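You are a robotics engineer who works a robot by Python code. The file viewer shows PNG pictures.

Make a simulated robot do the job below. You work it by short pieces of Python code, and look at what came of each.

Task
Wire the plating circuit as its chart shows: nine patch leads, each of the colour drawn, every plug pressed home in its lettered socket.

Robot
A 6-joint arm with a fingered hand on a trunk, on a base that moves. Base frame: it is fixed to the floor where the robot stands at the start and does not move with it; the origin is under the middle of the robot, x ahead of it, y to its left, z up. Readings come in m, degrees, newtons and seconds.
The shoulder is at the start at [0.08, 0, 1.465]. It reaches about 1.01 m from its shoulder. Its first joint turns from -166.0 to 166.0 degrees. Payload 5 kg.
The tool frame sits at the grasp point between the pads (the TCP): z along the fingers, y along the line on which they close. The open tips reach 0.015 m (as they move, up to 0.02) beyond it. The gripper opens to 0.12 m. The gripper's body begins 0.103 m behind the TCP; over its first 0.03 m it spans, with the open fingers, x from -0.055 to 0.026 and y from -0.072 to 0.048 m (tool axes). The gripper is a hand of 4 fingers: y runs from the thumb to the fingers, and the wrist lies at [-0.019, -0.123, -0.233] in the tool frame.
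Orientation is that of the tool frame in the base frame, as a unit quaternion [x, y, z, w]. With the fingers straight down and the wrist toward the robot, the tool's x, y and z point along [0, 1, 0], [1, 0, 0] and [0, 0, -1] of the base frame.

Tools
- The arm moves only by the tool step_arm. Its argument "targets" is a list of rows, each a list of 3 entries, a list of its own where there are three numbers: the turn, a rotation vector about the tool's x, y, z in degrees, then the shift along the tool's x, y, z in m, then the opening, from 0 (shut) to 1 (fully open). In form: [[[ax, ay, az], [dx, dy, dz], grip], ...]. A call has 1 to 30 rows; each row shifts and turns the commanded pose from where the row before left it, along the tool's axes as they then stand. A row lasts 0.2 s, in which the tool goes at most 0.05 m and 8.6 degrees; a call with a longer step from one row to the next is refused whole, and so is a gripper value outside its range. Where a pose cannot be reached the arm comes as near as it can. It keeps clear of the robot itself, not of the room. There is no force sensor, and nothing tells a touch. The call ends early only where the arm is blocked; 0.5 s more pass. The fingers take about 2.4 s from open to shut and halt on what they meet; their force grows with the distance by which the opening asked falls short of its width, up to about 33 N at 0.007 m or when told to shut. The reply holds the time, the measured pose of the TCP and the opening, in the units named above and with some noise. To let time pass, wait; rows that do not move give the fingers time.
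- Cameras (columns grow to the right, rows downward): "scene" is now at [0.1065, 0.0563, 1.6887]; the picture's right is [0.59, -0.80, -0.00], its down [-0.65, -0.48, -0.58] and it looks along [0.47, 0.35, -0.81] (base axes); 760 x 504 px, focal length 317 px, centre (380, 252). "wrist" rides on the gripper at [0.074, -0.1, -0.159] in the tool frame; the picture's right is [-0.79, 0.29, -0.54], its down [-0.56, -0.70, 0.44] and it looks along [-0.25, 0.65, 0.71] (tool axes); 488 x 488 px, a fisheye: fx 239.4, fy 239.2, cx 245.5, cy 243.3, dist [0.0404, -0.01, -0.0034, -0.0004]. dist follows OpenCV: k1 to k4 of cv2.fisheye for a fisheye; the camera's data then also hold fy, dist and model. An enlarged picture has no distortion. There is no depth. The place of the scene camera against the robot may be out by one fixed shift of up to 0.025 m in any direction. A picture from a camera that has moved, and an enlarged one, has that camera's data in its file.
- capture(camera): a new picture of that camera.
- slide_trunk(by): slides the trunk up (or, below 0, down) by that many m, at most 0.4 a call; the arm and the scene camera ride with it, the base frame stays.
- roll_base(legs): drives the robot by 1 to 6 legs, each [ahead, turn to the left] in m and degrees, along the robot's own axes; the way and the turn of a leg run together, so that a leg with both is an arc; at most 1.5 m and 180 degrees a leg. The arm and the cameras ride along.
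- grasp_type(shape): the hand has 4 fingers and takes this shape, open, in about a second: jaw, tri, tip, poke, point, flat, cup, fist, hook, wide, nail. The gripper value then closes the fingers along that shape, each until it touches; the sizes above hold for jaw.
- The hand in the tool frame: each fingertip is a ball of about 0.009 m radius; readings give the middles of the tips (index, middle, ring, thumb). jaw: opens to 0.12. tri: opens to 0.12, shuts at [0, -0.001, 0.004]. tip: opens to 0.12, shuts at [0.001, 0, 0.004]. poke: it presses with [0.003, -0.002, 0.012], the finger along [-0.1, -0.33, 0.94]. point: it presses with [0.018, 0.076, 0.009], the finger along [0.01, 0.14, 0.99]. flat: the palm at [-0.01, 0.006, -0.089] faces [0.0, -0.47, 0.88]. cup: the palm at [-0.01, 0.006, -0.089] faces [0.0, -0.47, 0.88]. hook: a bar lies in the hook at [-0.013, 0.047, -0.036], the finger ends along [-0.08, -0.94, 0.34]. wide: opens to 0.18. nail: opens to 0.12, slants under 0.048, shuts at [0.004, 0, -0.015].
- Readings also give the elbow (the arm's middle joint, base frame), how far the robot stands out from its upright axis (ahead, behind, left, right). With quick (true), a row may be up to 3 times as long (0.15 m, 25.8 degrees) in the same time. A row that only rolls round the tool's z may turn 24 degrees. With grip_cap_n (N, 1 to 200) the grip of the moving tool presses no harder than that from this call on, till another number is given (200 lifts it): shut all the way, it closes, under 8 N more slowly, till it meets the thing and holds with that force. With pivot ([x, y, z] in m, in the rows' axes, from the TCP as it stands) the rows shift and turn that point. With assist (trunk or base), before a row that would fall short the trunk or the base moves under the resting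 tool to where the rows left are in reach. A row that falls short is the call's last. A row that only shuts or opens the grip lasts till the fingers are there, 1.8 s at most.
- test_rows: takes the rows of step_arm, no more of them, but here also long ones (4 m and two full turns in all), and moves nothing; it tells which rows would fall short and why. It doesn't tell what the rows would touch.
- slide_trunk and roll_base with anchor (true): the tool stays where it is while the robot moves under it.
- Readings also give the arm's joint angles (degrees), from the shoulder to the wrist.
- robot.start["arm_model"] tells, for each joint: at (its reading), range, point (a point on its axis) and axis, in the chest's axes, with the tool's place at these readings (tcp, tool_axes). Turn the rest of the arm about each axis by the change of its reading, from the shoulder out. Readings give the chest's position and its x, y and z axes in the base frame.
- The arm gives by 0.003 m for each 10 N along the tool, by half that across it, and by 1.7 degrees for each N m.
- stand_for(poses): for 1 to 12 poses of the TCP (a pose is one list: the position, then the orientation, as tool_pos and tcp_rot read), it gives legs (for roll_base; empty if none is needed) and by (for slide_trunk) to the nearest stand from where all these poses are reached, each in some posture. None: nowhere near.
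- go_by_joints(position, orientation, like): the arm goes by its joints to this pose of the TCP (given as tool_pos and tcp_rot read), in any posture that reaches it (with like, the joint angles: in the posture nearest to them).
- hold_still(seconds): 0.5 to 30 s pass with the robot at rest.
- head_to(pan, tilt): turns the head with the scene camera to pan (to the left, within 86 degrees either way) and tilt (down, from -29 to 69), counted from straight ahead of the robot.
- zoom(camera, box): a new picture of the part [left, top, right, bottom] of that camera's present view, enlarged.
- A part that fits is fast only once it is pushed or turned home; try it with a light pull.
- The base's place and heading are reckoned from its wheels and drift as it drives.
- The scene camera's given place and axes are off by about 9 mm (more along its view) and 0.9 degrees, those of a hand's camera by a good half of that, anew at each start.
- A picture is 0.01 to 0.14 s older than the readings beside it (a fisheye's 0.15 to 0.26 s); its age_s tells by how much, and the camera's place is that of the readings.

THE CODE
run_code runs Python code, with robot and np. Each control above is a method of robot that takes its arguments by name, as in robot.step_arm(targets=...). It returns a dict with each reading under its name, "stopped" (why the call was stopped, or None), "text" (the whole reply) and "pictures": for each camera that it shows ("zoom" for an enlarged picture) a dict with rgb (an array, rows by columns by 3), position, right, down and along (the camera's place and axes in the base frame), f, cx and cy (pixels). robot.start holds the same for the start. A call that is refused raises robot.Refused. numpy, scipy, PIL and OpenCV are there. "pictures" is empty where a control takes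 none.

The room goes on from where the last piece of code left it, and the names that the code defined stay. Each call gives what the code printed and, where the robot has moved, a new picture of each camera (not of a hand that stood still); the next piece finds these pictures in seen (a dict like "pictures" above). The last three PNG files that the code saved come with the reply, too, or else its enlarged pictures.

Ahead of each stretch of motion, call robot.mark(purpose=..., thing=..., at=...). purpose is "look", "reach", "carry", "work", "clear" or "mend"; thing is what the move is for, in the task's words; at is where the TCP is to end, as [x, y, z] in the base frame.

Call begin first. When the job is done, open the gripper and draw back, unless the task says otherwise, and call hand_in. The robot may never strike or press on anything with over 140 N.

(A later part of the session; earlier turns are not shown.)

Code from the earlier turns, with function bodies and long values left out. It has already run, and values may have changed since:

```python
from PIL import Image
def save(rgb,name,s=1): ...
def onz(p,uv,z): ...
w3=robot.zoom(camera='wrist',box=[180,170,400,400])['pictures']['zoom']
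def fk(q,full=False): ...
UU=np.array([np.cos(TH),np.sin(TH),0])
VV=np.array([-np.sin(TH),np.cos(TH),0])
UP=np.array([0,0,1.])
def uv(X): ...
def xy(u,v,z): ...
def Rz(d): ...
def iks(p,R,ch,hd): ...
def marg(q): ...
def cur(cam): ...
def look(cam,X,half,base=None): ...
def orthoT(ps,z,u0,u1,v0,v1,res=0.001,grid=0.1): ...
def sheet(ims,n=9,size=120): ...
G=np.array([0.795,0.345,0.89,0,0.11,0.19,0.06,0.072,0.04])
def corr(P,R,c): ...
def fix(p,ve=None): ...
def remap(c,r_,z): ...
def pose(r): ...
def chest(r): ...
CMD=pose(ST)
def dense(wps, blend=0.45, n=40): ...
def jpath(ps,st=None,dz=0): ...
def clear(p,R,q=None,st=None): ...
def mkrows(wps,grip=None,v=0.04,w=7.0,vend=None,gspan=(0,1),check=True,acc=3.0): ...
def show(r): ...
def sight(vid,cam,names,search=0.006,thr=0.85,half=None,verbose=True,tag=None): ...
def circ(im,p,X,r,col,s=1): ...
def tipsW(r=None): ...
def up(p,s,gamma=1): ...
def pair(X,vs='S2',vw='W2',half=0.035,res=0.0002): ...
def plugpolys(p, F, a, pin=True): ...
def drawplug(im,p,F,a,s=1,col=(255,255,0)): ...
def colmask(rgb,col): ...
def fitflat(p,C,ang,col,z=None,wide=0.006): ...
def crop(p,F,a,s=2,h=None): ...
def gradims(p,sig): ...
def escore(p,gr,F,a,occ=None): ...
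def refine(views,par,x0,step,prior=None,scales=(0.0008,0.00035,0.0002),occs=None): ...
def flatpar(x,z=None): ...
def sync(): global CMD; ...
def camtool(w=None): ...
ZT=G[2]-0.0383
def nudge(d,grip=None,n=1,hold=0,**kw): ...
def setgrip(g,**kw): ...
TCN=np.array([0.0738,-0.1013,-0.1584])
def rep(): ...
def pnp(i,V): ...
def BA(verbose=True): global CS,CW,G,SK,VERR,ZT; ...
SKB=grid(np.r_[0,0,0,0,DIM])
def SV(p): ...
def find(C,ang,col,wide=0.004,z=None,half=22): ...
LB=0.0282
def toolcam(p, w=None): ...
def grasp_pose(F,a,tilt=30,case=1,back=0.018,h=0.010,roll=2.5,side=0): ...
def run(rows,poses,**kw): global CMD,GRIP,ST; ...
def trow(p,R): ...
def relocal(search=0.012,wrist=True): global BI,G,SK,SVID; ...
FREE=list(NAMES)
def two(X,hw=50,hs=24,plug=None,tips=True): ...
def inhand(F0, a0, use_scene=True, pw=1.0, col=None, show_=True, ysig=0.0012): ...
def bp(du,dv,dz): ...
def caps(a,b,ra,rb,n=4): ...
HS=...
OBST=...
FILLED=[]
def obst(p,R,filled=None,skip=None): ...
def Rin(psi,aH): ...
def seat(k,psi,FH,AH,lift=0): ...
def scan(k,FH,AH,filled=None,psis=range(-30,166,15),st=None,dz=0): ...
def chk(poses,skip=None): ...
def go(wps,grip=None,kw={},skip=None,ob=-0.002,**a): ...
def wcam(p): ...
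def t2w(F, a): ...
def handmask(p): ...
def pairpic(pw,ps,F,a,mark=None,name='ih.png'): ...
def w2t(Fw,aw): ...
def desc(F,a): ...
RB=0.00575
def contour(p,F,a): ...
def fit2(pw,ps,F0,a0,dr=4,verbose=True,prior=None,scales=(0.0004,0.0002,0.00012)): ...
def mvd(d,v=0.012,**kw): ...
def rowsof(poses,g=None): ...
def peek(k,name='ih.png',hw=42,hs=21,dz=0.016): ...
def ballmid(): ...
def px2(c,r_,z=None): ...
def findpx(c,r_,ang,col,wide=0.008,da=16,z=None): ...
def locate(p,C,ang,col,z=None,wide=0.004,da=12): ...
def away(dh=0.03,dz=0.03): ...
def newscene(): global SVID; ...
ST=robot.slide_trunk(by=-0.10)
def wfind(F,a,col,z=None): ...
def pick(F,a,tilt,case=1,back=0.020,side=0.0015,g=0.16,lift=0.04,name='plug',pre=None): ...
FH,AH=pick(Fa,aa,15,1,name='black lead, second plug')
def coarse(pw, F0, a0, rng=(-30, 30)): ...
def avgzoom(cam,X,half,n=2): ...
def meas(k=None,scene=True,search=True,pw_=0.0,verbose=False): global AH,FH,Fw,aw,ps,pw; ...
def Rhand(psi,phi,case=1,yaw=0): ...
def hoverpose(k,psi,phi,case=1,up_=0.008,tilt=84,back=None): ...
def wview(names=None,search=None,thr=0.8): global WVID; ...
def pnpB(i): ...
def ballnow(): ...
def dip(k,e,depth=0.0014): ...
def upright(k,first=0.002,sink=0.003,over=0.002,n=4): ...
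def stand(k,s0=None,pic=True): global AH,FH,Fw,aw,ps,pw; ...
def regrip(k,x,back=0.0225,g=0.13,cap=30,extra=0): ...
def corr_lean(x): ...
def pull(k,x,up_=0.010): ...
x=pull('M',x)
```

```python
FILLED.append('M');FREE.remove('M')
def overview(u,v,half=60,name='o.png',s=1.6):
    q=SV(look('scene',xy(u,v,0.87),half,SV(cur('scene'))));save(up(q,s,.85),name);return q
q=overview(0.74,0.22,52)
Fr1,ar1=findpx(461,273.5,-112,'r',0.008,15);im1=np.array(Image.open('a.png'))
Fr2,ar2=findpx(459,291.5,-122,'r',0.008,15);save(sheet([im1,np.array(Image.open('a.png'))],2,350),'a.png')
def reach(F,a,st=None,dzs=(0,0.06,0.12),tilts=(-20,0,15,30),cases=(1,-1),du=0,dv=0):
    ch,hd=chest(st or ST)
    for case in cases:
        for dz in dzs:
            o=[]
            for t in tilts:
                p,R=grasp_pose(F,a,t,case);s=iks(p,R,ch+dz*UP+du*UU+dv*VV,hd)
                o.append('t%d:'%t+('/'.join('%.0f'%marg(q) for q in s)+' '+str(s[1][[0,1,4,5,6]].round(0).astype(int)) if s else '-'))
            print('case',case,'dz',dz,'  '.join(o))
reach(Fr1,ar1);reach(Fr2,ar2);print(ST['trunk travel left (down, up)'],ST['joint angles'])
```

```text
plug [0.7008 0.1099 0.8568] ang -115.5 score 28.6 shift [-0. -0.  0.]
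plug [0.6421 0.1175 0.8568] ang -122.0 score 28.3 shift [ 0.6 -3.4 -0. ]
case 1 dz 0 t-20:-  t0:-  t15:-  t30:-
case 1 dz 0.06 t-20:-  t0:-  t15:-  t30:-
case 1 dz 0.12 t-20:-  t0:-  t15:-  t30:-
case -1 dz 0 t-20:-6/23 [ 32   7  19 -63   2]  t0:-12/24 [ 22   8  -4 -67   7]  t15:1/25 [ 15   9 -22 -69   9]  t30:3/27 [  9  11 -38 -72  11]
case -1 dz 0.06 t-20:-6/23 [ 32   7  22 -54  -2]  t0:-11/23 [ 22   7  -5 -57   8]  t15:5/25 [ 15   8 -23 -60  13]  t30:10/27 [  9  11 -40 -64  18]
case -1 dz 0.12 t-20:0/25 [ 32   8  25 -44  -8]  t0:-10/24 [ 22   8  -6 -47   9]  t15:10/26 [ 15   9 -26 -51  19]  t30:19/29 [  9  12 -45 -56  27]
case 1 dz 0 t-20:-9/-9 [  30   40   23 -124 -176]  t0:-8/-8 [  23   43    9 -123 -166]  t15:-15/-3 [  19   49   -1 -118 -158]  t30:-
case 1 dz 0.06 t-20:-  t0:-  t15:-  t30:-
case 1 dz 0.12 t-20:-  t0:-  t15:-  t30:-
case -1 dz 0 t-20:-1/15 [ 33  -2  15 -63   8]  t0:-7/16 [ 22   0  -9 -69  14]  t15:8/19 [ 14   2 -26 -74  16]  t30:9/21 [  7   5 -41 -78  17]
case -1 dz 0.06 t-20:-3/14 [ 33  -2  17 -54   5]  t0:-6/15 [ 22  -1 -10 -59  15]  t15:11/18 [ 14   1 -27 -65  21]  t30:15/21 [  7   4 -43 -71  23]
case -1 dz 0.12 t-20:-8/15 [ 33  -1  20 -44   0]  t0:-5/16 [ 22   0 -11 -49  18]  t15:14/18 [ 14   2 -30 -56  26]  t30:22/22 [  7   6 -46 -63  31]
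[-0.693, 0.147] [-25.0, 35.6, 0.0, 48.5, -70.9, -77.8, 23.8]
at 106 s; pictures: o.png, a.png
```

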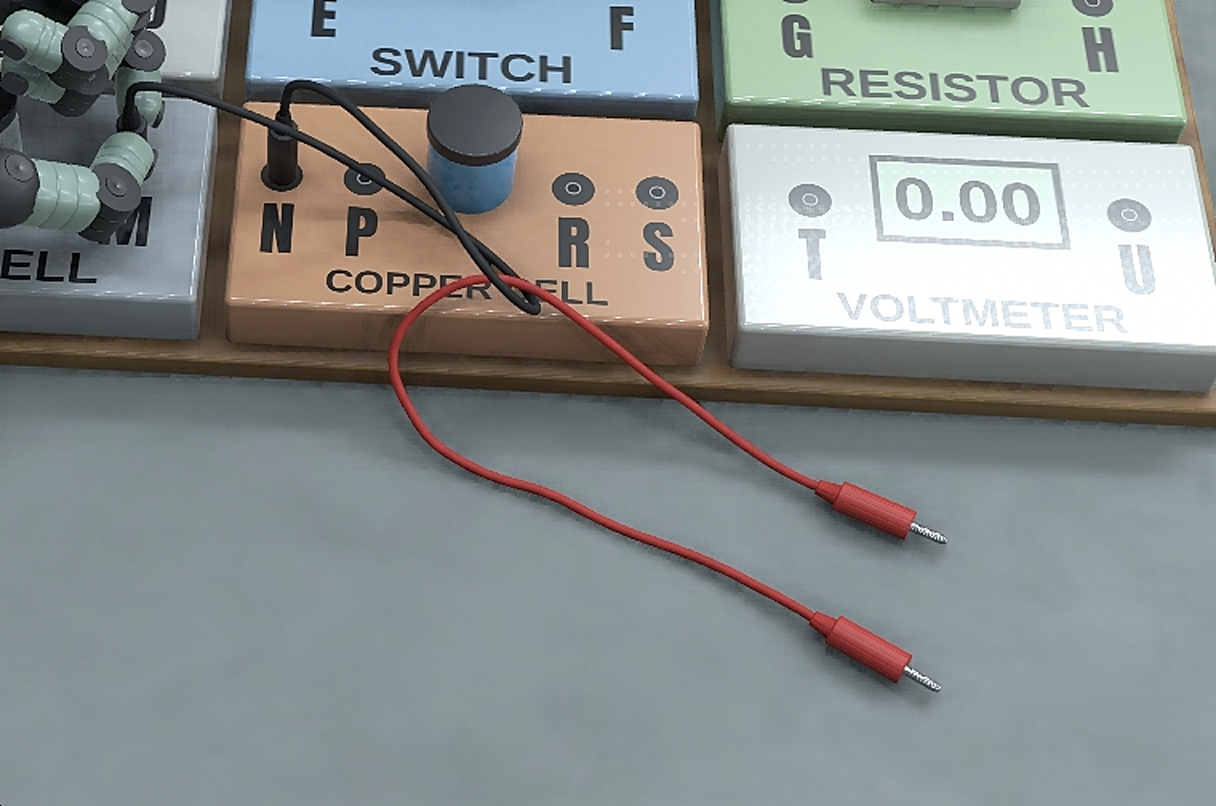

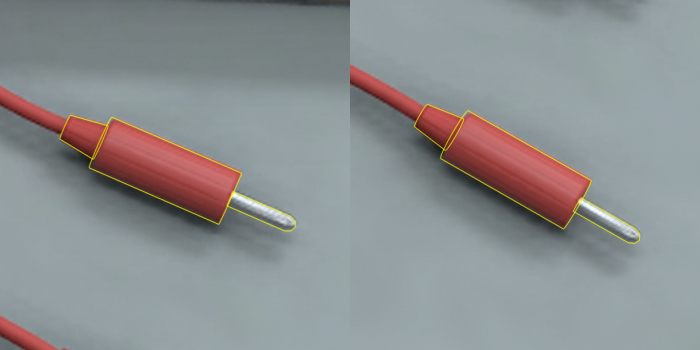

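```python
MID=np.array([0.004,-0.002,-0.016])
def inspose(k,psi,phi,hz=0.022,off=0.003):
    R=Rhand(psi,phi,1,-4);h=-R[:,2].copy();h[2]=0;h/=np.linalg.norm(h);return SK[k]+UP*hz+h*off-R@MID,R
def los(k,p,R,filled):
    c=((p+R@TCN)-xy(*G[:3]))@Rz(G[3]);t=SKB[k]+UP*0.005;P=t+(c-t)*np.linspace(0.08,1,40)[:,None];u=P@UU;v=P@VV;z=P[:,2]
    O=dict(OBST);O.update({j:(SKB[j]@UU,SKB[j]@VV,0.006,0.040) for j in filled if j!=k})
    return min(np.hypot(np.maximum(0,np.hypot(u-du,v-dv)-rr),np.maximum(0,z-hh)).min() for du,dv,rr,hh in O.values())
def scan2(k,filled,phis=(54,61),psis=range(-15,121,15)):
    for phi in phis:
        out=[]
        for ps_ in psis:
            p,R=inspose(k,ps_,phi);o=obst(p,R,filled,k);n=min(o,key=o.get);c=clear(p,R);l=los(k,p,R,filled)
            if min(o[n],c[0],c[1])>-0.004:out.append('%d:[%s %.0f b%.0f c%.0f L%.0f]'%(ps_,n,o[n]*1000,c[0]*1000,min(c[1],.099)*1000,l*1000))
        print(k,phi,' '.join(out))
for k,f in [('D','NM'),('E','NM'),('E','NMD'),('P','NMDE'),('R','NMDEP'),('R','NMDE'),('T','NMDEPR'),('U','NMDEPRT'),('S','NMDEPRTU'),('H','NMDEPRTUS'),('G','NMDEPRTUSH'),('F','NMDEPRTUSHG'),('L','NMDE'),('K','NMDEL'),('J','NMDELK'),('A','NMDELKJ'),('C','NMDELKJA'),('B','NMDELKJAC')]:scan2(k,list(f))
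sc=SV(cur('scene'));print('table edge',uv(onz(sc,(140,322),ZT)),uv(onz(sc,(612,353),ZT)),'bench',uv(onz(sc,(636,347),ZT+0.03)))
```

```text
D 54 -15:[zinc 39 b12 c0 L71] 0:[zinc 28 b12 c5 L46] 15:[zinc 23 b12 c12 L16] 30:[zinc 22 b12 c23 L0] 45:[M 19 b12 c33 L12] 60:[M 17 b12 c41 L0] 75:[M 19 b12 c49 L22] 90:[M 22 b12 c57 L0] 105:[cu -1 b12 c52 L2] 120:[cu 8 b12 c41 L11]
D 61 -15:[zinc 39 b4 c-0 L71] 0:[zinc 26 b4 c5 L46] 15:[zinc 18 b4 c13 L16] 30:[zinc 14 b4 c24 L0] 45:[zinc 12 b8 c33 L12] 60:[M 9 b11 c41 L0] 75:[M 7 b8 c50 L22] 90:[M 10 b4 c58 L0] 105:[cu -2 b4 c52 L0] 120:[cu 7 b4 c41 L10]
E 54 -15:[btn 41 b12 c1 L53] 0:[zinc 7 b12 c5 L11] 15:[zinc -0 b12 c13 L1] 30:[N 23 b12 c23 L0] 45:[N 18 b12 c33 L11] 60:[N 18 b12 c41 L6] 75:[btn 11 b12 c50 L12] 90:[btn 4 b12 c58 L0] 105:[btn 2 b12 c53 L16] 120:[btn 5 b12 c41 L19]
E 61 -15:[btn 41 b4 c0 L53] 0:[zinc 6 b4 c5 L11] 15:[zinc -1 b4 c13 L0] 30:[M 15 b4 c24 L0] 45:[N 13 b8 c34 L11] 60:[N 9 b11 c42 L6] 75:[N 10 b8 c50 L12] 90:[btn 4 b4 c58 L0] 105:[btn 1 b4 c53 L16] 120:[btn 4 b4 c41 L19]
E 54 -15:[D 8 b12 c1 L12] 0:[zinc 7 b12 c5 L11] 15:[zinc -0 b12 c13 L1] 30:[D 2 b12 c23 L0] 45:[D -1 b12 c33 L11] 60:[D -1 b12 c41 L6] 75:[D 2 b12 c50 L12] 90:[btn 4 b12 c58 L0] 105:[btn 2 b12 c53 L16] 120:[btn 5 b12 c41 L19]
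E 61 -15:[D 1 b4 c0 L12] 0:[zinc 6 b4 c5 L11] 15:[zinc -1 b4 c13 L0] 60:[D -2 b11 c42 L6] 75:[D 3 b8 c50 L12] 90:[btn 4 b4 c58 L0] 105:[btn 1 b4 c53 L16] 120:[btn 4 b4 c41 L19]
P 54 -15:[N 8 b12 c99 L2] 0:[N 7 b12 c99 L10] 15:[N 6 b12 c99 L17] 30:[N 5 b12 c99 L22] 45:[N 3 b12 c99 L26] 60:[N -3 b12 c99 L26]
P 61 -15:[M 1 b4 c99 L3] 0:[N 4 b11 c99 L10] 15:[N 3 b11 c99 L17] 30:[N 2 b11 c99 L22] 45:[N 0 b11 c99 L26] 60:[N -4 b11 c99 L26]
R 54 -15:[cu 7 b12 c99 L0] 0:[cu 6 b12 c99 L4] 15:[cu 6 b12 c99 L12] 30:[cu -1 b12 c99 L18] 120:[cu -3 b12 c99 L36]
R 61 -15:[P -1 b4 c99 L0] 0:[cu 3 b11 c99 L4] 15:[P 2 b11 c99 L12] 30:[cu -4 b11 c99 L18] 120:[cu -2 b11 c99 L36]
R 54 -15:[cu 7 b12 c99 L0] 0:[cu 6 b12 c99 L4] 15:[cu 6 b12 c99 L12] 30:[cu -1 b12 c99 L18] 120:[cu -3 b12 c99 L36]
R 61 -15:[cu 5 b4 c99 L0] 0:[cu 3 b11 c99 L4] 15:[cu 3 b11 c99 L12] 30:[cu -4 b11 c99 L18] 120:[cu -2 b11 c99 L36]
T 54 -15:[R 10 b12 c99 L17] 0:[R 16 b12 c99 L39] 15:[R 15 b12 c99 L58] 30:[R 12 b12 c99 L72] 45:[R 14 b12 c99 L81] 60:[R 18 b12 c99 L85] 75:[R 21 b12 c99 L89] 90:[R 30 b12 c99 L92] 105:[R 43 b12 c99 L95] 120:[R 49 b12 c99 L97]
T 61 -15:[R 1 b4 c99 L17] 0:[R 6 b11 c99 L39] 15:[R 5 b11 c99 L58] 30:[R 3 b11 c99 L72] 45:[R 10 b11 c99 L81] 60:[R 17 b11 c99 L85] 75:[R 21 b11 c99 L89] 90:[R 31 b11 c99 L92] 105:[R 43 b11 c99 L95] 120:[R 50 b11 c99 L97]
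U 54 -15:[T 24 b12 c99 L25] 0:[T 27 b12 c99 L54] 15:[T 29 b12 c99 L79] 30:[T 33 b12 c99 L98] 45:[T 41 b12 c99 L110] 60:[T 47 b12 c99 L115] 75:[T 51 b12 c99 L119] 90:[T 58 b12 c99 L122] 105:[T 69 b12 c99 L125] 120:[T 78 b12 c99 L125]
U 61 -15:[T 12 b4 c99 L25] 0:[T 15 b11 c99 L54] 15:[T 19 b11 c99 L79] 30:[T 27 b11 c99 L98] 45:[T 36 b11 c99 L110] 60:[T 46 b11 c99 L115] 75:[T 50 b11 c99 L119] 90:[T 58 b11 c99 L122] 105:[T 70 b11 c99 L125] 120:[T 79 b11 c99 L125]
S 54 -15:[cu 6 b12 c99 L2] 0:[R 7 b12 c99 L10] 15:[R 6 b12 c99 L17] 30:[cu 2 b12 c99 L22] 45:[cu -2 b12 c99 L26]
S 61 -15:[cu -1 b4 c99 L2] 0:[R 4 b11 c99 L10] 15:[cu 1 b11 c99 L17] 30:[cu -3 b11 c99 L22] 105:[T -4 b11 c99 L35]
H 54 -15:[res3 21 b12 c8 L6] 15:[T 12 b12 c28 L1] 30:[res3 14 b12 c31 L28] 45:[res3 8 b12 c40 L23] 60:[res3 4 b12 c53 L0] 75:[res3 4 b12 c60 L22] 90:[res3 4 b12 c68 L42] 105:[res3 7 b12 c76 L44] 120:[res3 13 b12 c84 L46]
H 61 -15:[res3 21 b4 c4 L6] 15:[T 13 b4 c27 L1] 30:[res3 14 b4 c31 L28] 45:[res3 7 b9 c41 L23] 60:[res3 4 b11 c54 L0] 75:[res3 3 b9 c60 L22] 90:[res3 4 b11 c68 L42] 105:[res3 7 b11 c77 L44] 120:[res3 14 b11 c85 L46]
G 54 -15:[res1 23 b12 c2 L29] 15:[cu -0 b12 c14 L1] 30:[res1 24 b12 c25 L0] 45:[T 19 b12 c35 L21] 60:[res1 15 b12 c42 L0] 75:[res1 9 b12 c51 L22] 90:[res1 2 b12 c59 L28] 105:[res1 0 b12 c54 L1] 120:[res1 0 b12 c43 L15]
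G 61 -15:[res1 23 b4 c2 L23] 15:[cu -1 b4 c15 L0] 30:[S 17 b4 c26 L0] 45:[S 14 b9 c35 L21] 60:[T 9 b11 c43 L0] 75:[T 7 b9 c52 L22] 90:[res1 1 b4 c60 L28] 105:[res1 -1 b4 c54 L1] 120:[res1 -1 b4 c43 L15]
F 54 -15:[E 24 b12 c2 L7] 15:[N 7 b12 c14 L1] 30:[cu 22 b12 c24 L0] 45:[btn 17 b12 c34 L3] 60:[btn 13 b12 c42 L6] 75:[btn 11 b12 c50 L11] 90:[btn 11 b12 c58 L0] 105:[G 4 b12 c53 L22]
F 61 -15:[E 12 b4 c1 L5] 15:[N 8 b4 c14 L1] 30:[cu 14 b4 c25 L0] 45:[cu 12 b8 c35 L4] 60:[R 8 b11 c42 L6] 75:[S 8 b9 c51 L11] 90:[S 10 b4 c59 L0] 105:[G 5 b4 c54 L22]
L 54 -15:[zinc 33 b12 c99 L28] 0:[zinc 36 b12 c99 L56] 15:[zinc 34 b12 c99 L54] 30:[zinc 31 b12 c99 L51] 45:[zinc 24 b12 c99 L48] 60:[zinc 13 b12 c99 L44] 75:[zinc 2 b12 c99 L41]
L 61 -15:[lamp 30 b4 c99 L27] 0:[lamp 33 b11 c99 L56] 15:[zinc 34 b11 c99 L54] 30:[zinc 31 b11 c99 L51] 45:[zinc 24 b11 c99 L48] 60:[zinc 13 b11 c99 L44] 75:[zinc 2 b11 c99 L41]
K 54 -15:[lamp 20 b12 c99 L10] 0:[lamp 29 b12 c99 L24] 15:[lamp 20 b12 c99 L36] 30:[lamp 13 b12 c99 L45] 45:[lamp 6 b12 c99 L50] 60:[lamp 3 b12 c99 L54] 75:[lamp 3 b12 c99 L58] 90:[lamp 8 b12 c99 L55] 105:[L 4 b12 c99 L44]
K 61 -15:[lamp 15 b11 c99 L10] 0:[lamp 24 b11 c99 L24] 15:[lamp 14 b11 c99 L36] 30:[lamp 8 b11 c99 L45] 45:[lamp 3 b11 c99 L50] 60:[lamp 0 b11 c99 L54] 75:[lamp 2 b11 c99 L58] 90:[lamp 9 b11 c99 L55] 105:[L 5 b11 c99 L44]
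J 54 -15:[lamp 43 b12 c99 L67] 0:[lamp 46 b12 c99 L66] 15:[lamp 44 b12 c99 L64] 30:[lamp 41 b12 c99 L61] 45:[lamp 34 b12 c99 L58] 60:[lamp 23 b12 c99 L54] 75:[lamp 12 b12 c99 L51] 90:[lamp 2 b12 c99 L45] 105:[lamp -4 b12 c99 L36] 120:[lamp -2 b12 c99 L24]
J 61 -15:[lamp 43 b11 c99 L67] 0:[lamp 46 b11 c99 L66] 15:[lamp 44 b11 c99 L64] 30:[lamp 41 b11 c99 L61] 45:[lamp 34 b11 c99 L58] 60:[lamp 23 b11 c99 L54] 75:[lamp 12 b11 c99 L51] 90:[lamp 2 b11 c99 L45] 105:[lamp -4 b11 c99 L36]
A 54 -15:[J 57 b12 c55 L100] 0:[J 50 b12 c63 L89] 15:[J 37 b12 c72 L72] 30:[J 25 b12 c79 L49] 45:[J 19 b12 c84 L23] 60:[J 17 b12 c81 L0] 75:[J 19 b12 c75 L22] 90:[J 22 b12 c64 L4] 105:[K 12 b12 c53 L1]
A 61 -15:[J 57 b11 c56 L100] 0:[J 50 b11 c64 L89] 15:[J 37 b11 c73 L72] 30:[J 24 b11 c80 L49] 45:[J 15 b7 c84 L23] 60:[J 9 b10 c81 L0] 75:[J 7 b7 c76 L22] 90:[J 10 b4 c64 L0] 105:[J 12 b4 c53 L1]
C 54 -15:[A 27 b12 c-0 L43] 15:[lamp 14 b12 c11 L16] 30:[L 25 b12 c22 L0] 45:[L 19 b12 c32 L23] 60:[L 17 b12 c40 L0] 75:[L 19 b12 c48 L12] 90:[zinc 22 b12 c56 L0] 105:[M 12 b12 c51 L1]
C 61 -15:[A 27 b4 c-1 L43] 15:[lamp 9 b4 c12 L7] 30:[K 15 b4 c23 L0] 45:[L 15 b7 c32 L23] 60:[L 9 b11 c40 L0] 75:[L 7 b7 c49 L12] 90:[L 10 b4 c57 L0] 105:[L 12 b4 c51 L1]
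B 54 -15:[A 24 b12 c-1 L25] 0:[A 27 b12 c3 L29] 15:[J 12 b12 c11 L1] 30:[K 25 b12 c21 L4] 45:[K 19 b12 c31 L22] 60:[K 17 b12 c39 L0] 75:[K 19 b12 c48 L22] 90:[C 11 b12 c56 L0] 105:[zinc -1 b12 c51 L2]
B 61 -15:[A 12 b11 c-2 L25] 0:[A 15 b4 c3 L29] 15:[J 13 b4 c11 L1] 30:[K 24 b4 c22 L0] 45:[K 15 b7 c32 L22] 60:[K 9 b11 c40 L0] 75:[K 7 b7 c48 L22] 90:[K 10 b4 c56 L0] 105:[zinc -2 b4 c51 L0]
table edge [0.5147 0.9692 0.851 ] [ 0.5043 -0.2246  0.851 ] bench [ 0.5113 -0.2648  0.881 ]
at 106 s; pictures: none, as the robot has not moved
```

```python
q=overview(0.84,-0.14,62,'o.png',1.5)
zz=[SV(look('scene',xy(u,-0.15,0.86),45,SV(cur('scene')))) for u in (0.62,0.8,0.98)]
save(orthoT([SV(cur('scene'))]+zz,ZT+0.004,0.48,1.08,-0.40,0.10,0.0007,0.05),'m.png')
```

```text
at 106 s; pictures: o.png, m.png
```

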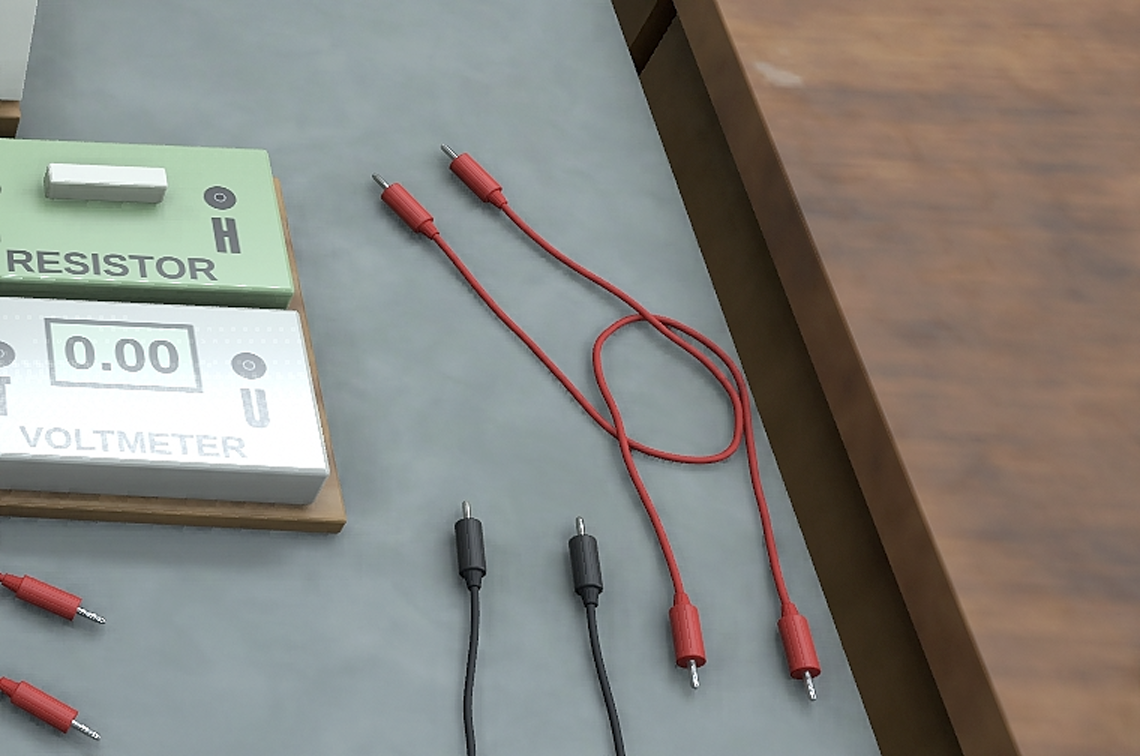

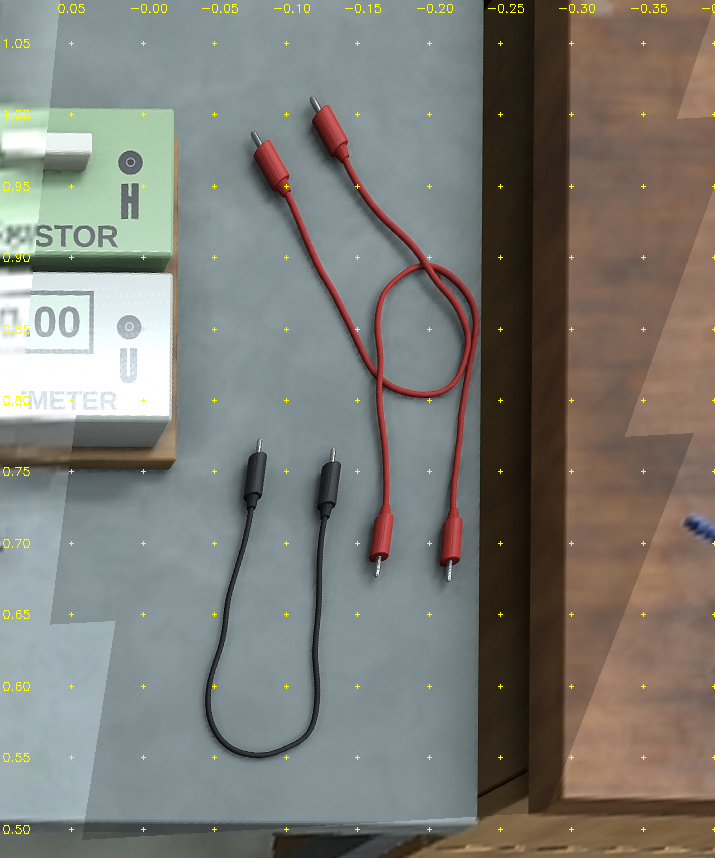

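```python
w3f=fix(w3);t1=[uv(onz(w3f,px_,ZT)) for px_ in ((57,165),(20,300))];print('table edge in start view',t1)
for z in (0.86,0.88,0.90,0.92):
    a1=uv(onz(w3f,(62,180),z))[1];c=uv(SV(cur('scene'))['position']);a2=c[1]+(-0.297-c[1])*(c[2]-z)/(c[2]-0.855);print(z,round(a1,4),round(a2,4))
def PA(u,v,ang): 
    a=np.cos(np.radians(ang))*UU+np.sin(np.radians(ang))*VV;return xy(u,v,ZT+RB),a
picks={'r1':(Fr1,ar1),'r2':(Fr2,ar2),'r2d':PA(0.68,0.23,-125),'rNb':PA(0.69,-0.215,178),'rNa':PA(0.69,-0.165,175),'rFa':PA(0.977,-0.083,28),'rFb':PA(1.0,-0.123,28),'kRa':PA(0.762,-0.08,-8)}
ins={'E45':('E',45),'D45':('D',45),'D75':('D',75),'H30':('H',30),'H80':('H',80),'G45':('G',45),'F60':('F',60),'F105':('F',105),'S15':('S',15)}
def standtab(bu,bv,h,hd,picks,ins):
    ch=xy(bu,bv,h);o=[]
    for k,(F,a) in picks.items():
        b=(-99,0,0)
        for t in (-30,-15,0,15,28):
            for i,q in enumerate(iks(*grasp_pose(F,a,t,1),ch,hd+12)):
                if i==1 and marg(q)>b[0]:b=(marg(q),t,i)
        o.append('%s:%s'%(k,'-' if b[0]<-50 else '%.0f(t%d)'%b[:2]))
    for k,(s,ps_) in ins.items():
        q=iks(*inspose(s,ps_,58),ch,hd+12);o.append('%s:%s'%(k,'%.0f'%marg(q[1]) if q else '-'))
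    print('%.2f %.2f %.2f'%(bu,bv,h),' '.join(o))
for bv in (-0.05,0.05,0.15):
    for h in (1.40,1.46,1.52):standtab(0.19,bv,h,0,picks,ins)
```

```text
table edge in start view [array([ 0.7438, -0.2556,  0.851 ]), array([ 0.5648, -0.2581,  0.851 ])]
0.86 -0.2654 -0.2931
0.88 -0.2593 -0.2773
0.9 -0.2533 -0.2615
0.92 -0.2472 -0.2457
0.19 -0.05 1.40 r1:-3(t-30) r2:-1(t-30) r2d:12(t-30) rNb:10(t-30) rNa:15(t-30) rFa:44(t15) rFb:47(t15) kRa:19(t28) E45:44 D45:- D75:50 H30:33 H80:29 G45:35 F60:36 F105:39 S15:33
0.19 -0.05 1.46 r1:4(t-30) r2:6(t-30) r2d:19(t-30) rNb:17(t-30) rNa:22(t-30) rFa:45(t15) rFb:49(t15) kRa:18(t28) E45:- D45:- D75:36 H30:34 H80:29 G45:35 F60:36 F105:32 S15:37
0.19 -0.05 1.52 r1:12(t0) r2:13(t-30) r2d:27(t-30) rNb:24(t-30) rNa:23(t-30) rFa:42(t28) rFb:37(t28) kRa:24(t15) E45:- D45:- D75:- H30:36 H80:31 G45:38 F60:39 F105:15 S15:34
0.19 0.05 1.40 r1:-11(t-30) r2:-10(t-30) r2d:3(t-30) rNb:7(t-30) rNa:10(t-30) rFa:44(t15) rFb:49(t15) kRa:18(t15) E45:43 D45:51 D75:40 H30:30 H80:31 G45:29 F60:30 F105:37 S15:32
0.19 0.05 1.46 r1:-3(t-30) r2:-3(t-30) r2d:10(t-30) rNb:14(t-30) rNa:16(t-30) rFa:45(t15) rFb:45(t15) kRa:22(t15) E45:44 D45:35 D75:41 H30:30 H80:31 G45:30 F60:30 F105:27 S15:32
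0.19 0.05 1.52 r1:5(t0) r2:6(t28) r2d:17(t-30) rNb:21(t-30) rNa:24(t-30) rFa:43(t28) rFb:30(t28) kRa:22(t0) E45:33 D45:- D75:41 H30:32 H80:23 G45:31 F60:32 F105:13 S15:35
0.19 0.15 1.40 r1:-16(t-30) r2:-18(t-30) r2d:-6(t-30) rNb:8(t-30) rNa:8(t-30) rFa:49(t0) rFb:50(t15) kRa:24(t15) E45:34 D45:40 D75:33 H30:29 H80:36 G45:27 F60:27 F105:31 S15:25
0.19 0.15 1.46 r1:-3(t28) r2:-10(t-30) r2d:1(t-30) rNb:20(t-15) rNa:16(t-30) rFa:49(t15) rFb:40(t28) kRa:23(t15) E45:35 D45:41 D75:33 H30:29 H80:28 G45:27 F60:27 F105:21 S15:24
0.19 0.15 1.52 r1:3(t0) r2:1(t28) r2d:9(t-30) rNb:- rNa:24(t-15) rFa:33(t28) rFb:- kRa:30(t0) E45:38 D45:41 D75:36 H30:31 H80:14 G45:28 F60:28 F105:7 S15:26
at 106 s; pictures: none, as the robot has not moved
```

```python
def clear(p,R,q=None,st=None):
    C=HS[:,:3]@R.T+p;rad=HS[:,3]
    if q is not None:
        ch,hd=chest(st or ST);ps=fk(q,True)[2]@Rz(hd).T+ch
        C=np.vstack([C,ps[2],(ps[2]+ps[4])/2]);rad=np.r_[rad,.07,.06]
    C=(C-xy(G[0],G[1],0))@Rz(G[3]);u=C@UU;v=C@VV;z=C[:,2]
    def box(u0,u1,v0,v1,z1): return np.sqrt(np.maximum(0,np.maximum(u0-u,u-u1))**2+np.maximum(0,np.maximum(v0-v,v-v1))**2+np.maximum(0,z-z1)**2)-rad
    dt=np.minimum(box(-0.32,1,-0.61,0.62,ZT),box(-0.32,1,-2,-0.61,0.925))
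    db=np.minimum(box(-0.055,0.16,-0.378,0.378,G[2]),box(-0.07,0.17,-0.392,0.392,ZT+0.011));dc=box(0.178,0.30,-0.28,0.28,G[2]+0.3)
    return np.minimum(dt,db)[2:].min(),dc.min(),np.minimum(dt,db)[:2].min()
def tob(X,vec=False): return Rz(G[3]).T@(X if vec else X-xy(*G[:3]))
def fromb(X,vec=False): return Rz(G[3])@X+(0 if vec else xy(*G[:3]))
def jway(pa,pb,n=6,br=1,qa=None):
    ch,hd=chest(ST);qa=jpath([pa])[0] if qa is None else qa;qb=iks(pb[0],pb[1],ch,hd)[br];out=[]
    for s in np.linspace(0,1,n+1)[1:-1]:
        p,R=fk(qa+(qb-qa)*s);out.append((Rz(hd)@p+ch,Rz(hd)@R))
    return out+[pb]
def release(k,g=0.18):
    robot.mark(purpose='clear',thing='plug in socket '+k,at=(CMD[0]+UP*0.04).tolist())
    setgrip(g,grip_cap_n=200);sync();p,R=CMD;h=-R[:,2].copy();h[2]=0;h/=np.linalg.norm(h);return p,R,h
B1=[tob(Fr1),tob(ar1,True)];B2=[tob(Fr2),tob(ar2,True)]
bu,bv,hh=0.19,0.03,1.51
for t in (-15,0,15,28):print(t,[ (q.round(0),round(marg(q))) for q in iks(*grasp_pose(Fr1,ar1,t,1),xy(bu,bv,hh),12)[1:]],clear(*grasp_pose(Fr1,ar1,t,1)))
pg,Rg=grasp_pose(Fr1,ar1,0,1);qT=iks(pg+UP*0.10,Rg,xy(bu,bv,hh),12)[1];print(qT.round(0),marg(qT))
ch,hd=chest(ST);p,R=fk(qT);print(uv(Rz(hd)@p+ch),ST['robot x, y, heading'])
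```

```text
-15 [(array([  -1.,   26.,    0.,   55.,   30., -111., -156.]), 4)] (np.float64(-0.004325153855126379), np.float64(0.13450411152281416), np.float64(6.309221924136535e-06))
0 [(array([  -6.,   32.,    0.,   46.,   21., -111., -147.]), 4)] (np.float64(-0.004812996152250527), np.float64(0.10484550710098517), np.float64(0.0001895189325689193))
15 [] (np.float64(-0.005529613044074118), np.float64(0.0820393965726072), np.float64(6.184397818854472e-05))
28 [] (np.float64(-0.006311638612014702), np.float64(0.06400575837888312), np.float64(2.7047547824874535e-06))
[  -6.   29.    0.   68.   25. -129. -138.] -13.960469963731555
[0.6065 0.4268 0.8491] [0.0296, 0.3107, 15.0]
at 106 s; pictures: none, as the robot has not moved
```

```python
def bestpick(F,a,case,tilts=(-30,-15,0,15,28),dz=0,st=None,lift=0.03):
    ch,hd=chest(st or ST);b=(-99,0)
    for t in tilts:
        if case*t>28 and case==1:continue
        p,R=grasp_pose(F,a,t,case);m=[marg(s[1]) if s else -99 for s in (iks(p,R,ch+dz*UP,hd),iks(p+UP*lift,R,ch+dz*UP,hd))]
        if min(m)>b[0]+(2 if abs(t)>abs(b[1]) else 0):b=(min(m),t)
    return b
for dz in (0,0.06):
  for u,v in ((0.62,0.28),(0.66,0.28),(0.64,0.46)):
    print(dz,u,v,' '.join('%d: B%.0f(t%d) A%.0f(t%d) |'%((ang,)+bestpick(*PA(u,v,ang),-1,(-15,0,15),dz)+bestpick(*PA(u,v,ang),1,(-15,0,15,28),dz)) for ang in (180,165,150,135,120)))
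```

```text
0 0.62 0.28 180: B12(t-15) A9(t-15) | 165: B3(t-15) A17(t-15) | 150: B-5(t-15) A19(t-15) | 135: B-12(t-15) A21(t0) | 120: B-17(t-15) A22(t15) |
0 0.66 0.28 180: B13(t-15) A12(t-15) | 165: B5(t-15) A20(t-15) | 150: B-3(t-15) A24(t-15) | 135: B-9(t-15) A25(t0) | 120: B-13(t-15) A25(t15) |
0 0.64 0.46 180: B2(t-15) A23(t-15) | 165: B-5(t-15) A23(t-15) | 150: B-10(t-15) A25(t0) | 135: B-14(t-15) A25(t15) | 120: B-16(t-15) A22(t28) |
0.06 0.62 0.28 180: B19(t-15) A16(t-15) | 165: B10(t-15) A23(t-15) | 150: B2(t-15) A23(t0) | 135: B-4(t-15) A20(t0) | 120: B-9(t-15) A24(t28) |
0.06 0.66 0.28 180: B21(t-15) A19(t-15) | 165: B12(t-15) A27(t-15) | 150: B5(t-15) A25(t0) | 135: B-1(t-15) A26(t0) | 120: B-4(t-15) A27(t15) |
0.06 0.64 0.46 180: B9(t-15) A27(t-15) | 165: B3(t-15) A29(t0) | 150: B-2(t-15) A28(t15) | 135: B-4(t-15) A30(t28) | 120: B-6(t0) A22(t28) |
at 106 s; pictures: none, as the robot has not moved
```

```python
p,R,h=release('M')
pg,Rg=grasp_pose(Fr1,ar1,0,-1,back=0.023,roll=1.2,side=0.0)
print(clear(pg,Rg))
robot.mark(purpose='reach',thing='red lead, first plug',at=pg.tolist())
r=go([(p+h*0.008+UP*0.035,R),(p+h*0.01+UP*0.085-UU*0.03,R),(pg+UP*0.10-UU*0.02,Rg),(pg+UP*0.028,Rg)],0.145,skip='M',w=8)
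wview();two(Fr1-ar1*0.02-0.015*UU,70,30,plug=(Fr1,ar1))
```

```text
t 107.9 stop None tcp [0.8264 0.3864 0.9137] err mm [1.2 0.1 0.8] deg [-0.13 -0.17  0.08] w 0.0232 tips [0.0043, 0.0211, -0.0156] [0.0029, -0.0207, -0.0164]
(np.float64(0.0022710289941554416), np.float64(0.23710124912120986), np.float64(6.204342837213585e-05))
plan: rows 15 margin 26 jump 2 min|j6| 73 clear [0.017 0.12  0.019] qend [ 22.   9.   0. 101.  -5. -73.   7.]
nearest obstacle zinc 18
t 111.4 stop None tcp [0.7095 0.1265 0.8691] err mm [-0.4 -0.5 -3.7] deg [0.09 0.29 0.19] w 0.019 tips [0.0049, 0.0193, -0.0137] [0.0024, -0.0191, -0.0162]
W27 E0.93 F0.94 G0.94 H0.95 R0.96 S0.97 T0.96 res 0.06 [-0.4 -0.1  0.2] [-0.11 -0.06  0.07]
at 111 s; pictures: scene, wrist, two.png
```

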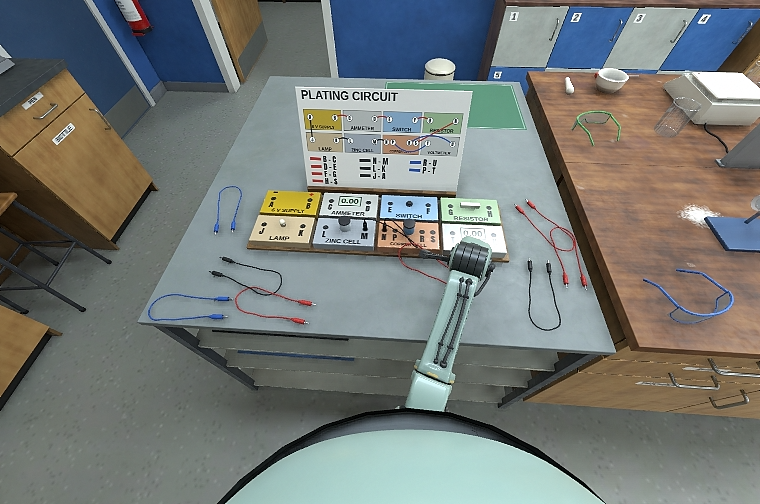

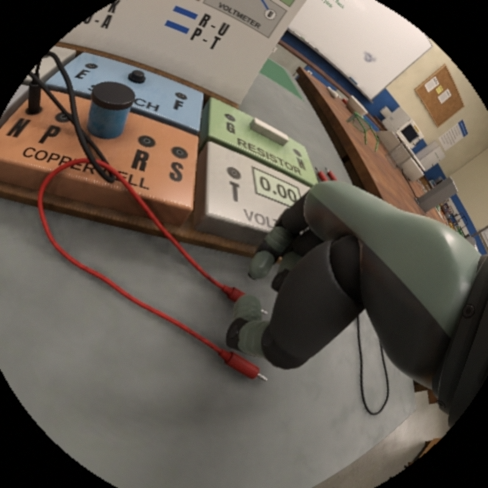

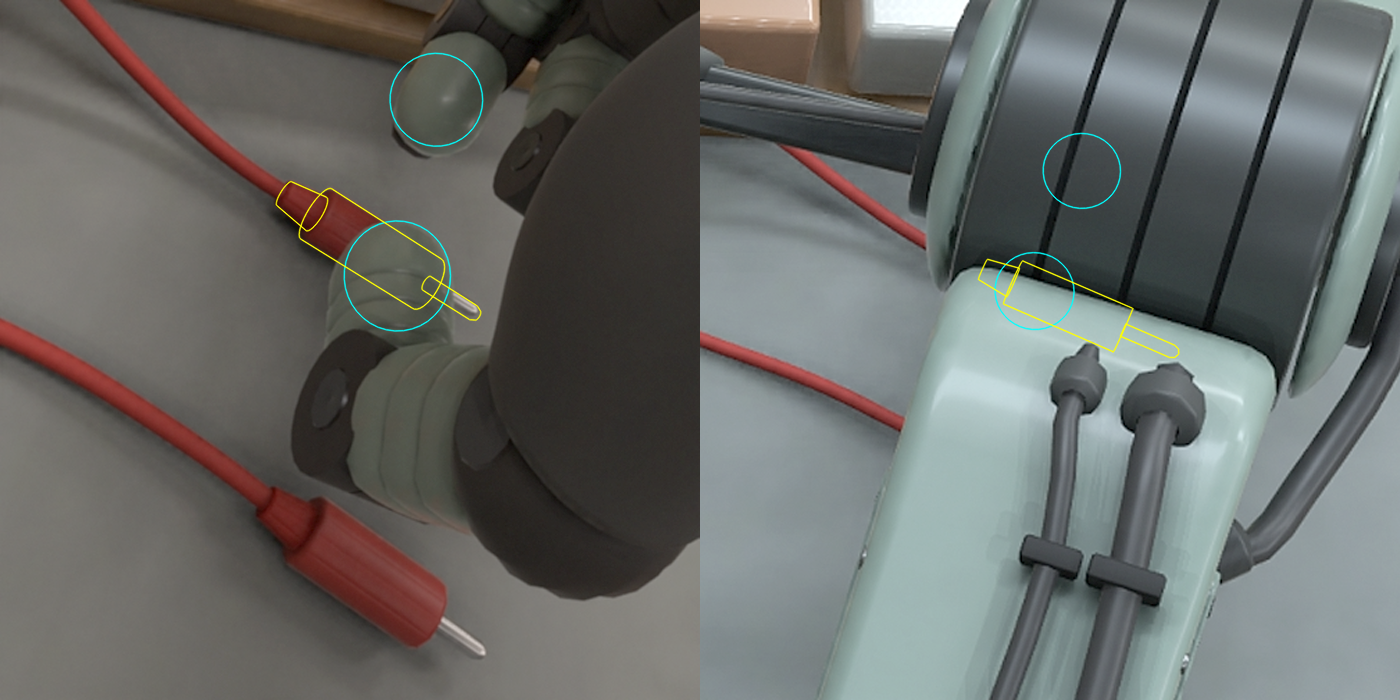

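```python
sync();FH,AH=pick(Fr1,ar1,0,-1,back=0.023,side=0.0,g=0.145,lift=0.024,name='red lead, first plug')
for u,v,ang in ((0.615,0.36,183),(0.615,0.36,190),(0.615,0.40,190)):
    print(u,v,ang,bestpick(*PA(u,v,ang),-1,(-15,-8,0),lift=0.035),bestpick(*PA(u,v,ang),1,(-25,-15,-8,0),lift=0.04))
two(ballmid(),50,30,tips=False)
```

```text
plan: rows 4 margin 25 jump 0 min|j6| 68 clear [ 0.001  0.237 -0.001] qend [ 22.   9.   0.  97.  -5. -68.   7.]
nearest obstacle cu 142
t 112.6 stop None tcp [0.7086 0.1283 0.8501] err mm [-1.3  1.2  6.4] deg [-1.77  0.43  0.03] w 0.0182 tips [0.0036, 0.0178, -0.0149] [0.0024, -0.0191, -0.0162]
tips above table [14.9 14.3] mid-plug [-2.2  0.8  8.9]
t 113.9 stop None tcp [0.7089 0.127  0.8463] err mm [-1.  -0.1  2.6] deg [-0.71  0.39  0.03] w 0.0049 tips [0.0056, 0.01, -0.014] [0.0034, -0.0157, -0.0166]
t 115.0 stop None tcp [0.71   0.1275 0.8692] err mm [0.1 0.4 1.5] deg [-0.25  0.17 -0.3 ] w 0.005 tips [0.0051, 0.0107, -0.0155] [0.0031, -0.015, -0.0163]
tip gap 25.8
0.615 0.36 183 (np.float64(6.478820196606293), -15) (np.float64(18.872673557322855), -25)
0.615 0.36 190 (np.float64(10.750549899822417), -15) (np.float64(14.558357500789882), -25)
0.615 0.4 190 (np.float64(8.030401743725179), -15) (np.float64(17.997430730836015), -25)
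at 115 s; pictures: scene, wrist, two.png
```

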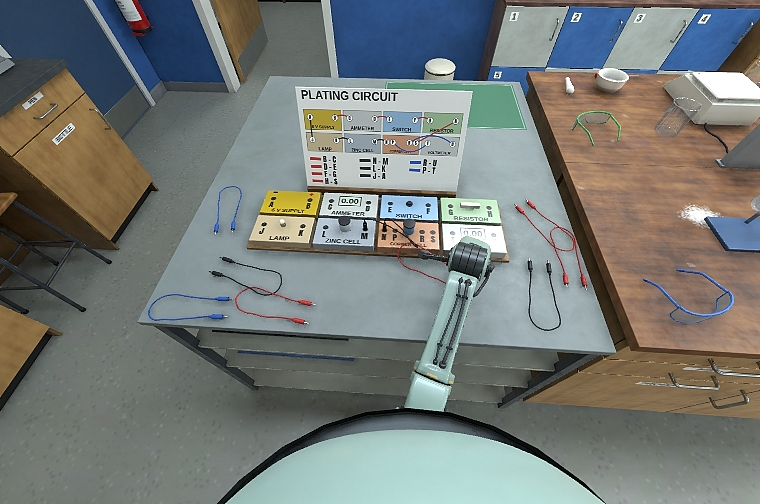

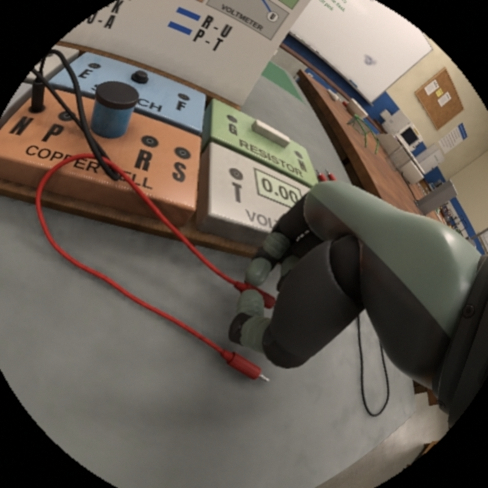

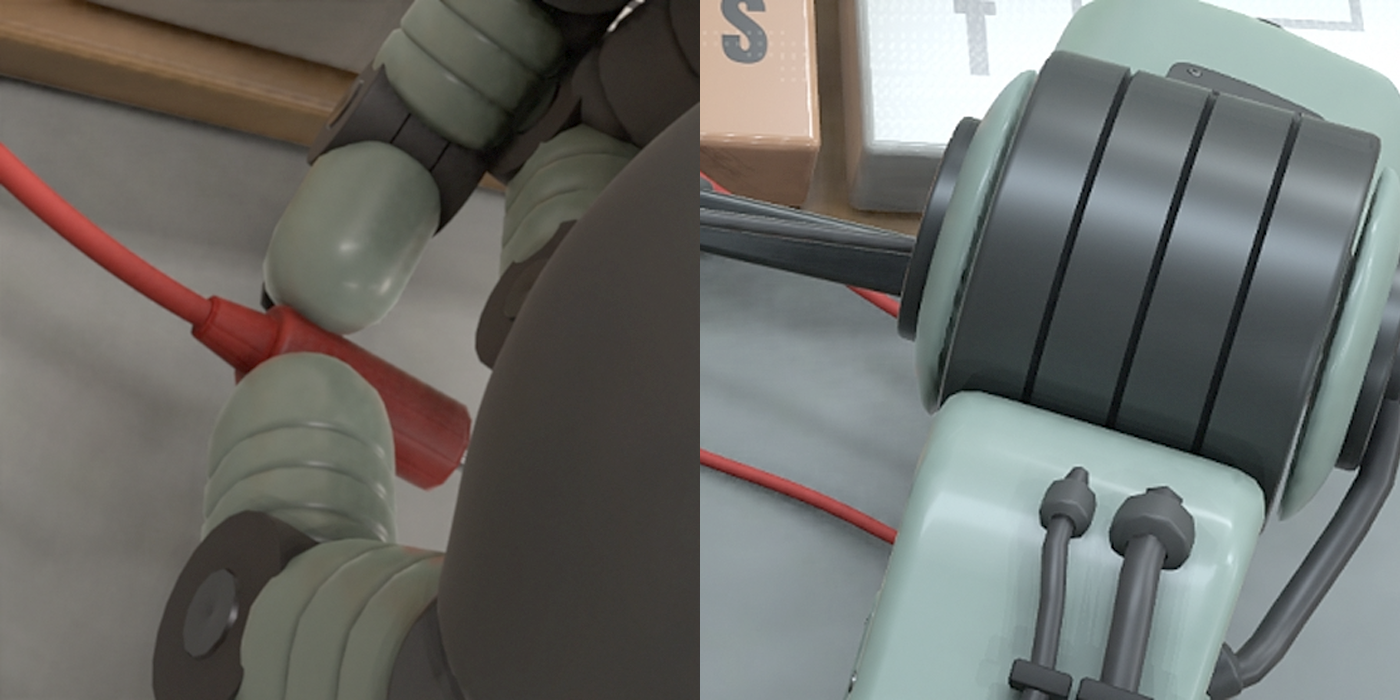

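```python
HS0=HS.copy();IDX=[0,2,3,4,5,6];THB=[1,9,10,11,12,13]
def handmodel(g):
    global HS
    HS=HS0.copy();d=max(0,(g*0.12+0.002-0.006))/2
    HS[IDX,1]+=d*np.array([1,1,1,.9,.8,.6]);HS[THB,1]-=d*np.array([1,1,1,.9,.8,.6]);HS[[3,4,5],3]+=0.001
print(HS0[:16]);handmodel(0)
def lay(F,a,tilt,case,via=(),name='plug',h=0.013,g=0.16,back=0.023):
    pg,Rg=grasp_pose(F,a,tilt,case,back=back,roll=1.2,h=h)
    robot.mark(purpose='carry',thing=name,at=pg.tolist())
    go(list(via)+[(pg+UP*0.02,Rg),(pg,Rg)],v=0.035,w=8)
    print('tips above table',((tipsW()[[0,3],2]-ZT)*1000).round(1))
    robot.mark(purpose='clear',thing=name,at=(pg+UP*0.04).tolist());setgrip(g,grip_cap_n=200);sync();handmodel(g)
Fl,al=PA(0.60,0.37,188);sync()
lay(Fl,al,-15,-1,name='red lead, first plug (turned for a regrip)')
two(ballmid(),60,30,tips=False,plug=(Fl,al))
```

```text
[[ 0.005   0.012  -0.015   0.009 ]
 [ 0.003  -0.0145 -0.016   0.009 ]
 [ 0.005   0.022  -0.017   0.009 ]
 [ 0.004   0.032  -0.019   0.0105]
 [ 0.005   0.039  -0.03    0.01  ]
 [ 0.006   0.046  -0.042   0.012 ]
 [ 0.007   0.042  -0.056   0.012 ]
 [ 0.0075  0.036  -0.073   0.014 ]
 [ 0.008   0.03   -0.09    0.016 ]
 [ 0.003  -0.028  -0.02    0.01  ]
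 [ 0.003  -0.044  -0.024   0.0125]
 [ 0.003  -0.048  -0.04    0.012 ]
 [ 0.003  -0.051  -0.053   0.013 ]
 [ 0.003  -0.054  -0.066   0.014 ]
 [ 0.004  -0.045  -0.08    0.019 ]
 [ 0.0045 -0.0365 -0.095   0.02  ]]
plan: rows 12 margin 10 jump 3 min|j6| 72 clear [0.005 0.236 0.003] qend [ -24.    4.    0.  102.  -42. -103.  104.]
nearest obstacle cu 114
t 117.9 stop None tcp [0.6226 0.3728 0.8471] err mm [-1.   0.3 -0.4] deg [-0.35 -0.33  0.05] w 0.0039 tips [0.0061, 0.0104, -0.014] [0.0031, -0.015, -0.0163]
tips above table [11.4 12.2]
t 119.4 stop None tcp [0.6226 0.3727 0.8471] err mm [-1.   0.2 -0.4] deg [-0.24 -0.31  0.07] w 0.0198 tips [0.0035, 0.0194, -0.0136] [0.0027, -0.0201, -0.0157]
at 119 s; pictures: scene, wrist, two.png
```

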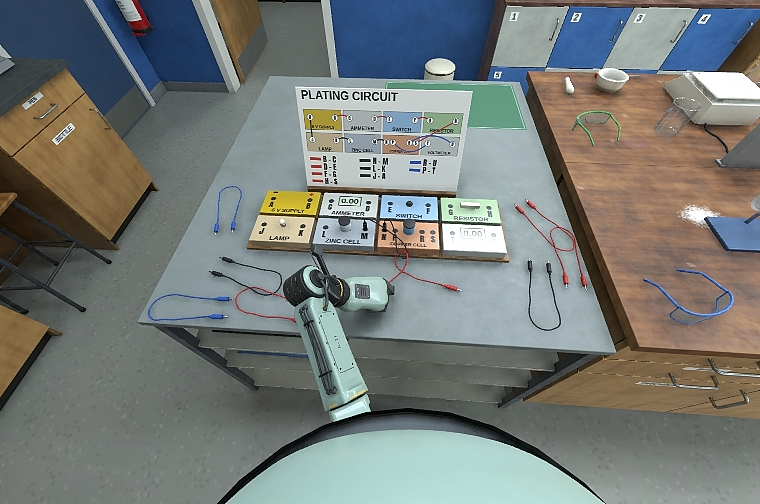

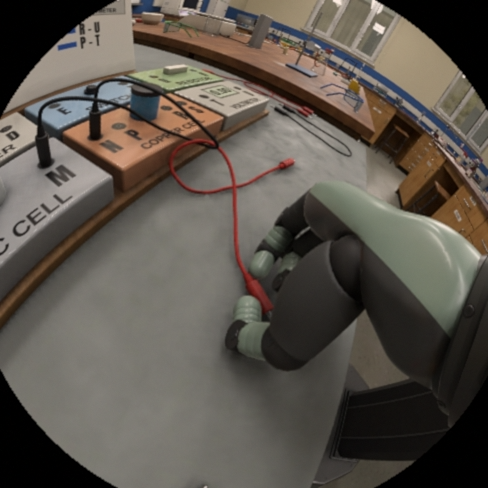

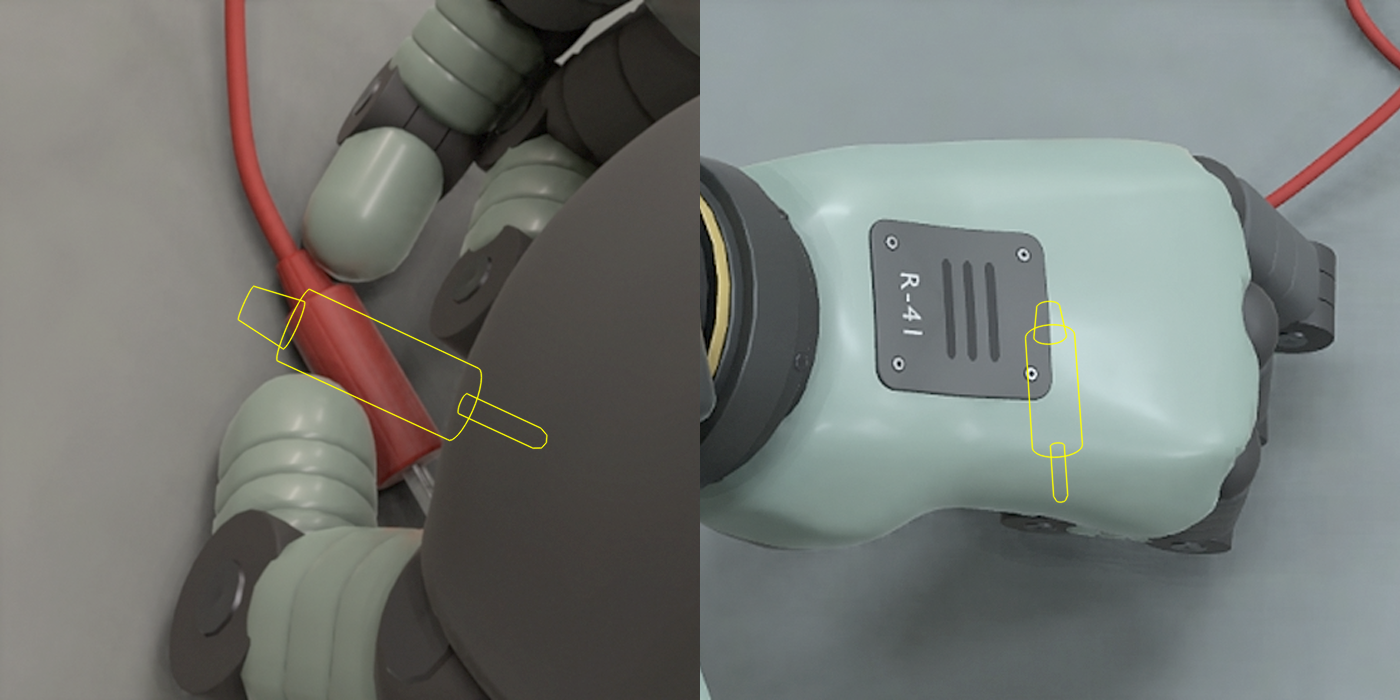

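```python
def wlocate(C,ang,col,wide=0.006,da=15,z=None,half=55,name='b.png'):
    p=avgzoom('wrist',C,half,1);F,a,an,s=locate(p,C,ang,col,z,wide,da);print('plug',uv(F),'ang %.1f score %.1f'%(an,s),'shift',(uv(F-a*LB/2-C)*1000).round(1));save(crop(p,F,a),name);return F,a
wview();F1,a1=wlocate(Fl-al*0.014+0.005*VV,155,'r')
print(bestpick(F1,a1,1,(-15,0,15,28)))
```

```text
W28 D0.96 E0.88 P0.96 R0.96 T0.96 res 0.13 [0.8 0.3 0.5] [0.04 0.05 0.16]
plug [0.6022 0.3828 0.8568] ang 145.4 score 27.3 shift [-0.1 -2.2 -0. ]
(np.float64(18.97518703463387), 0)
at 119 s; pictures: b.png
```

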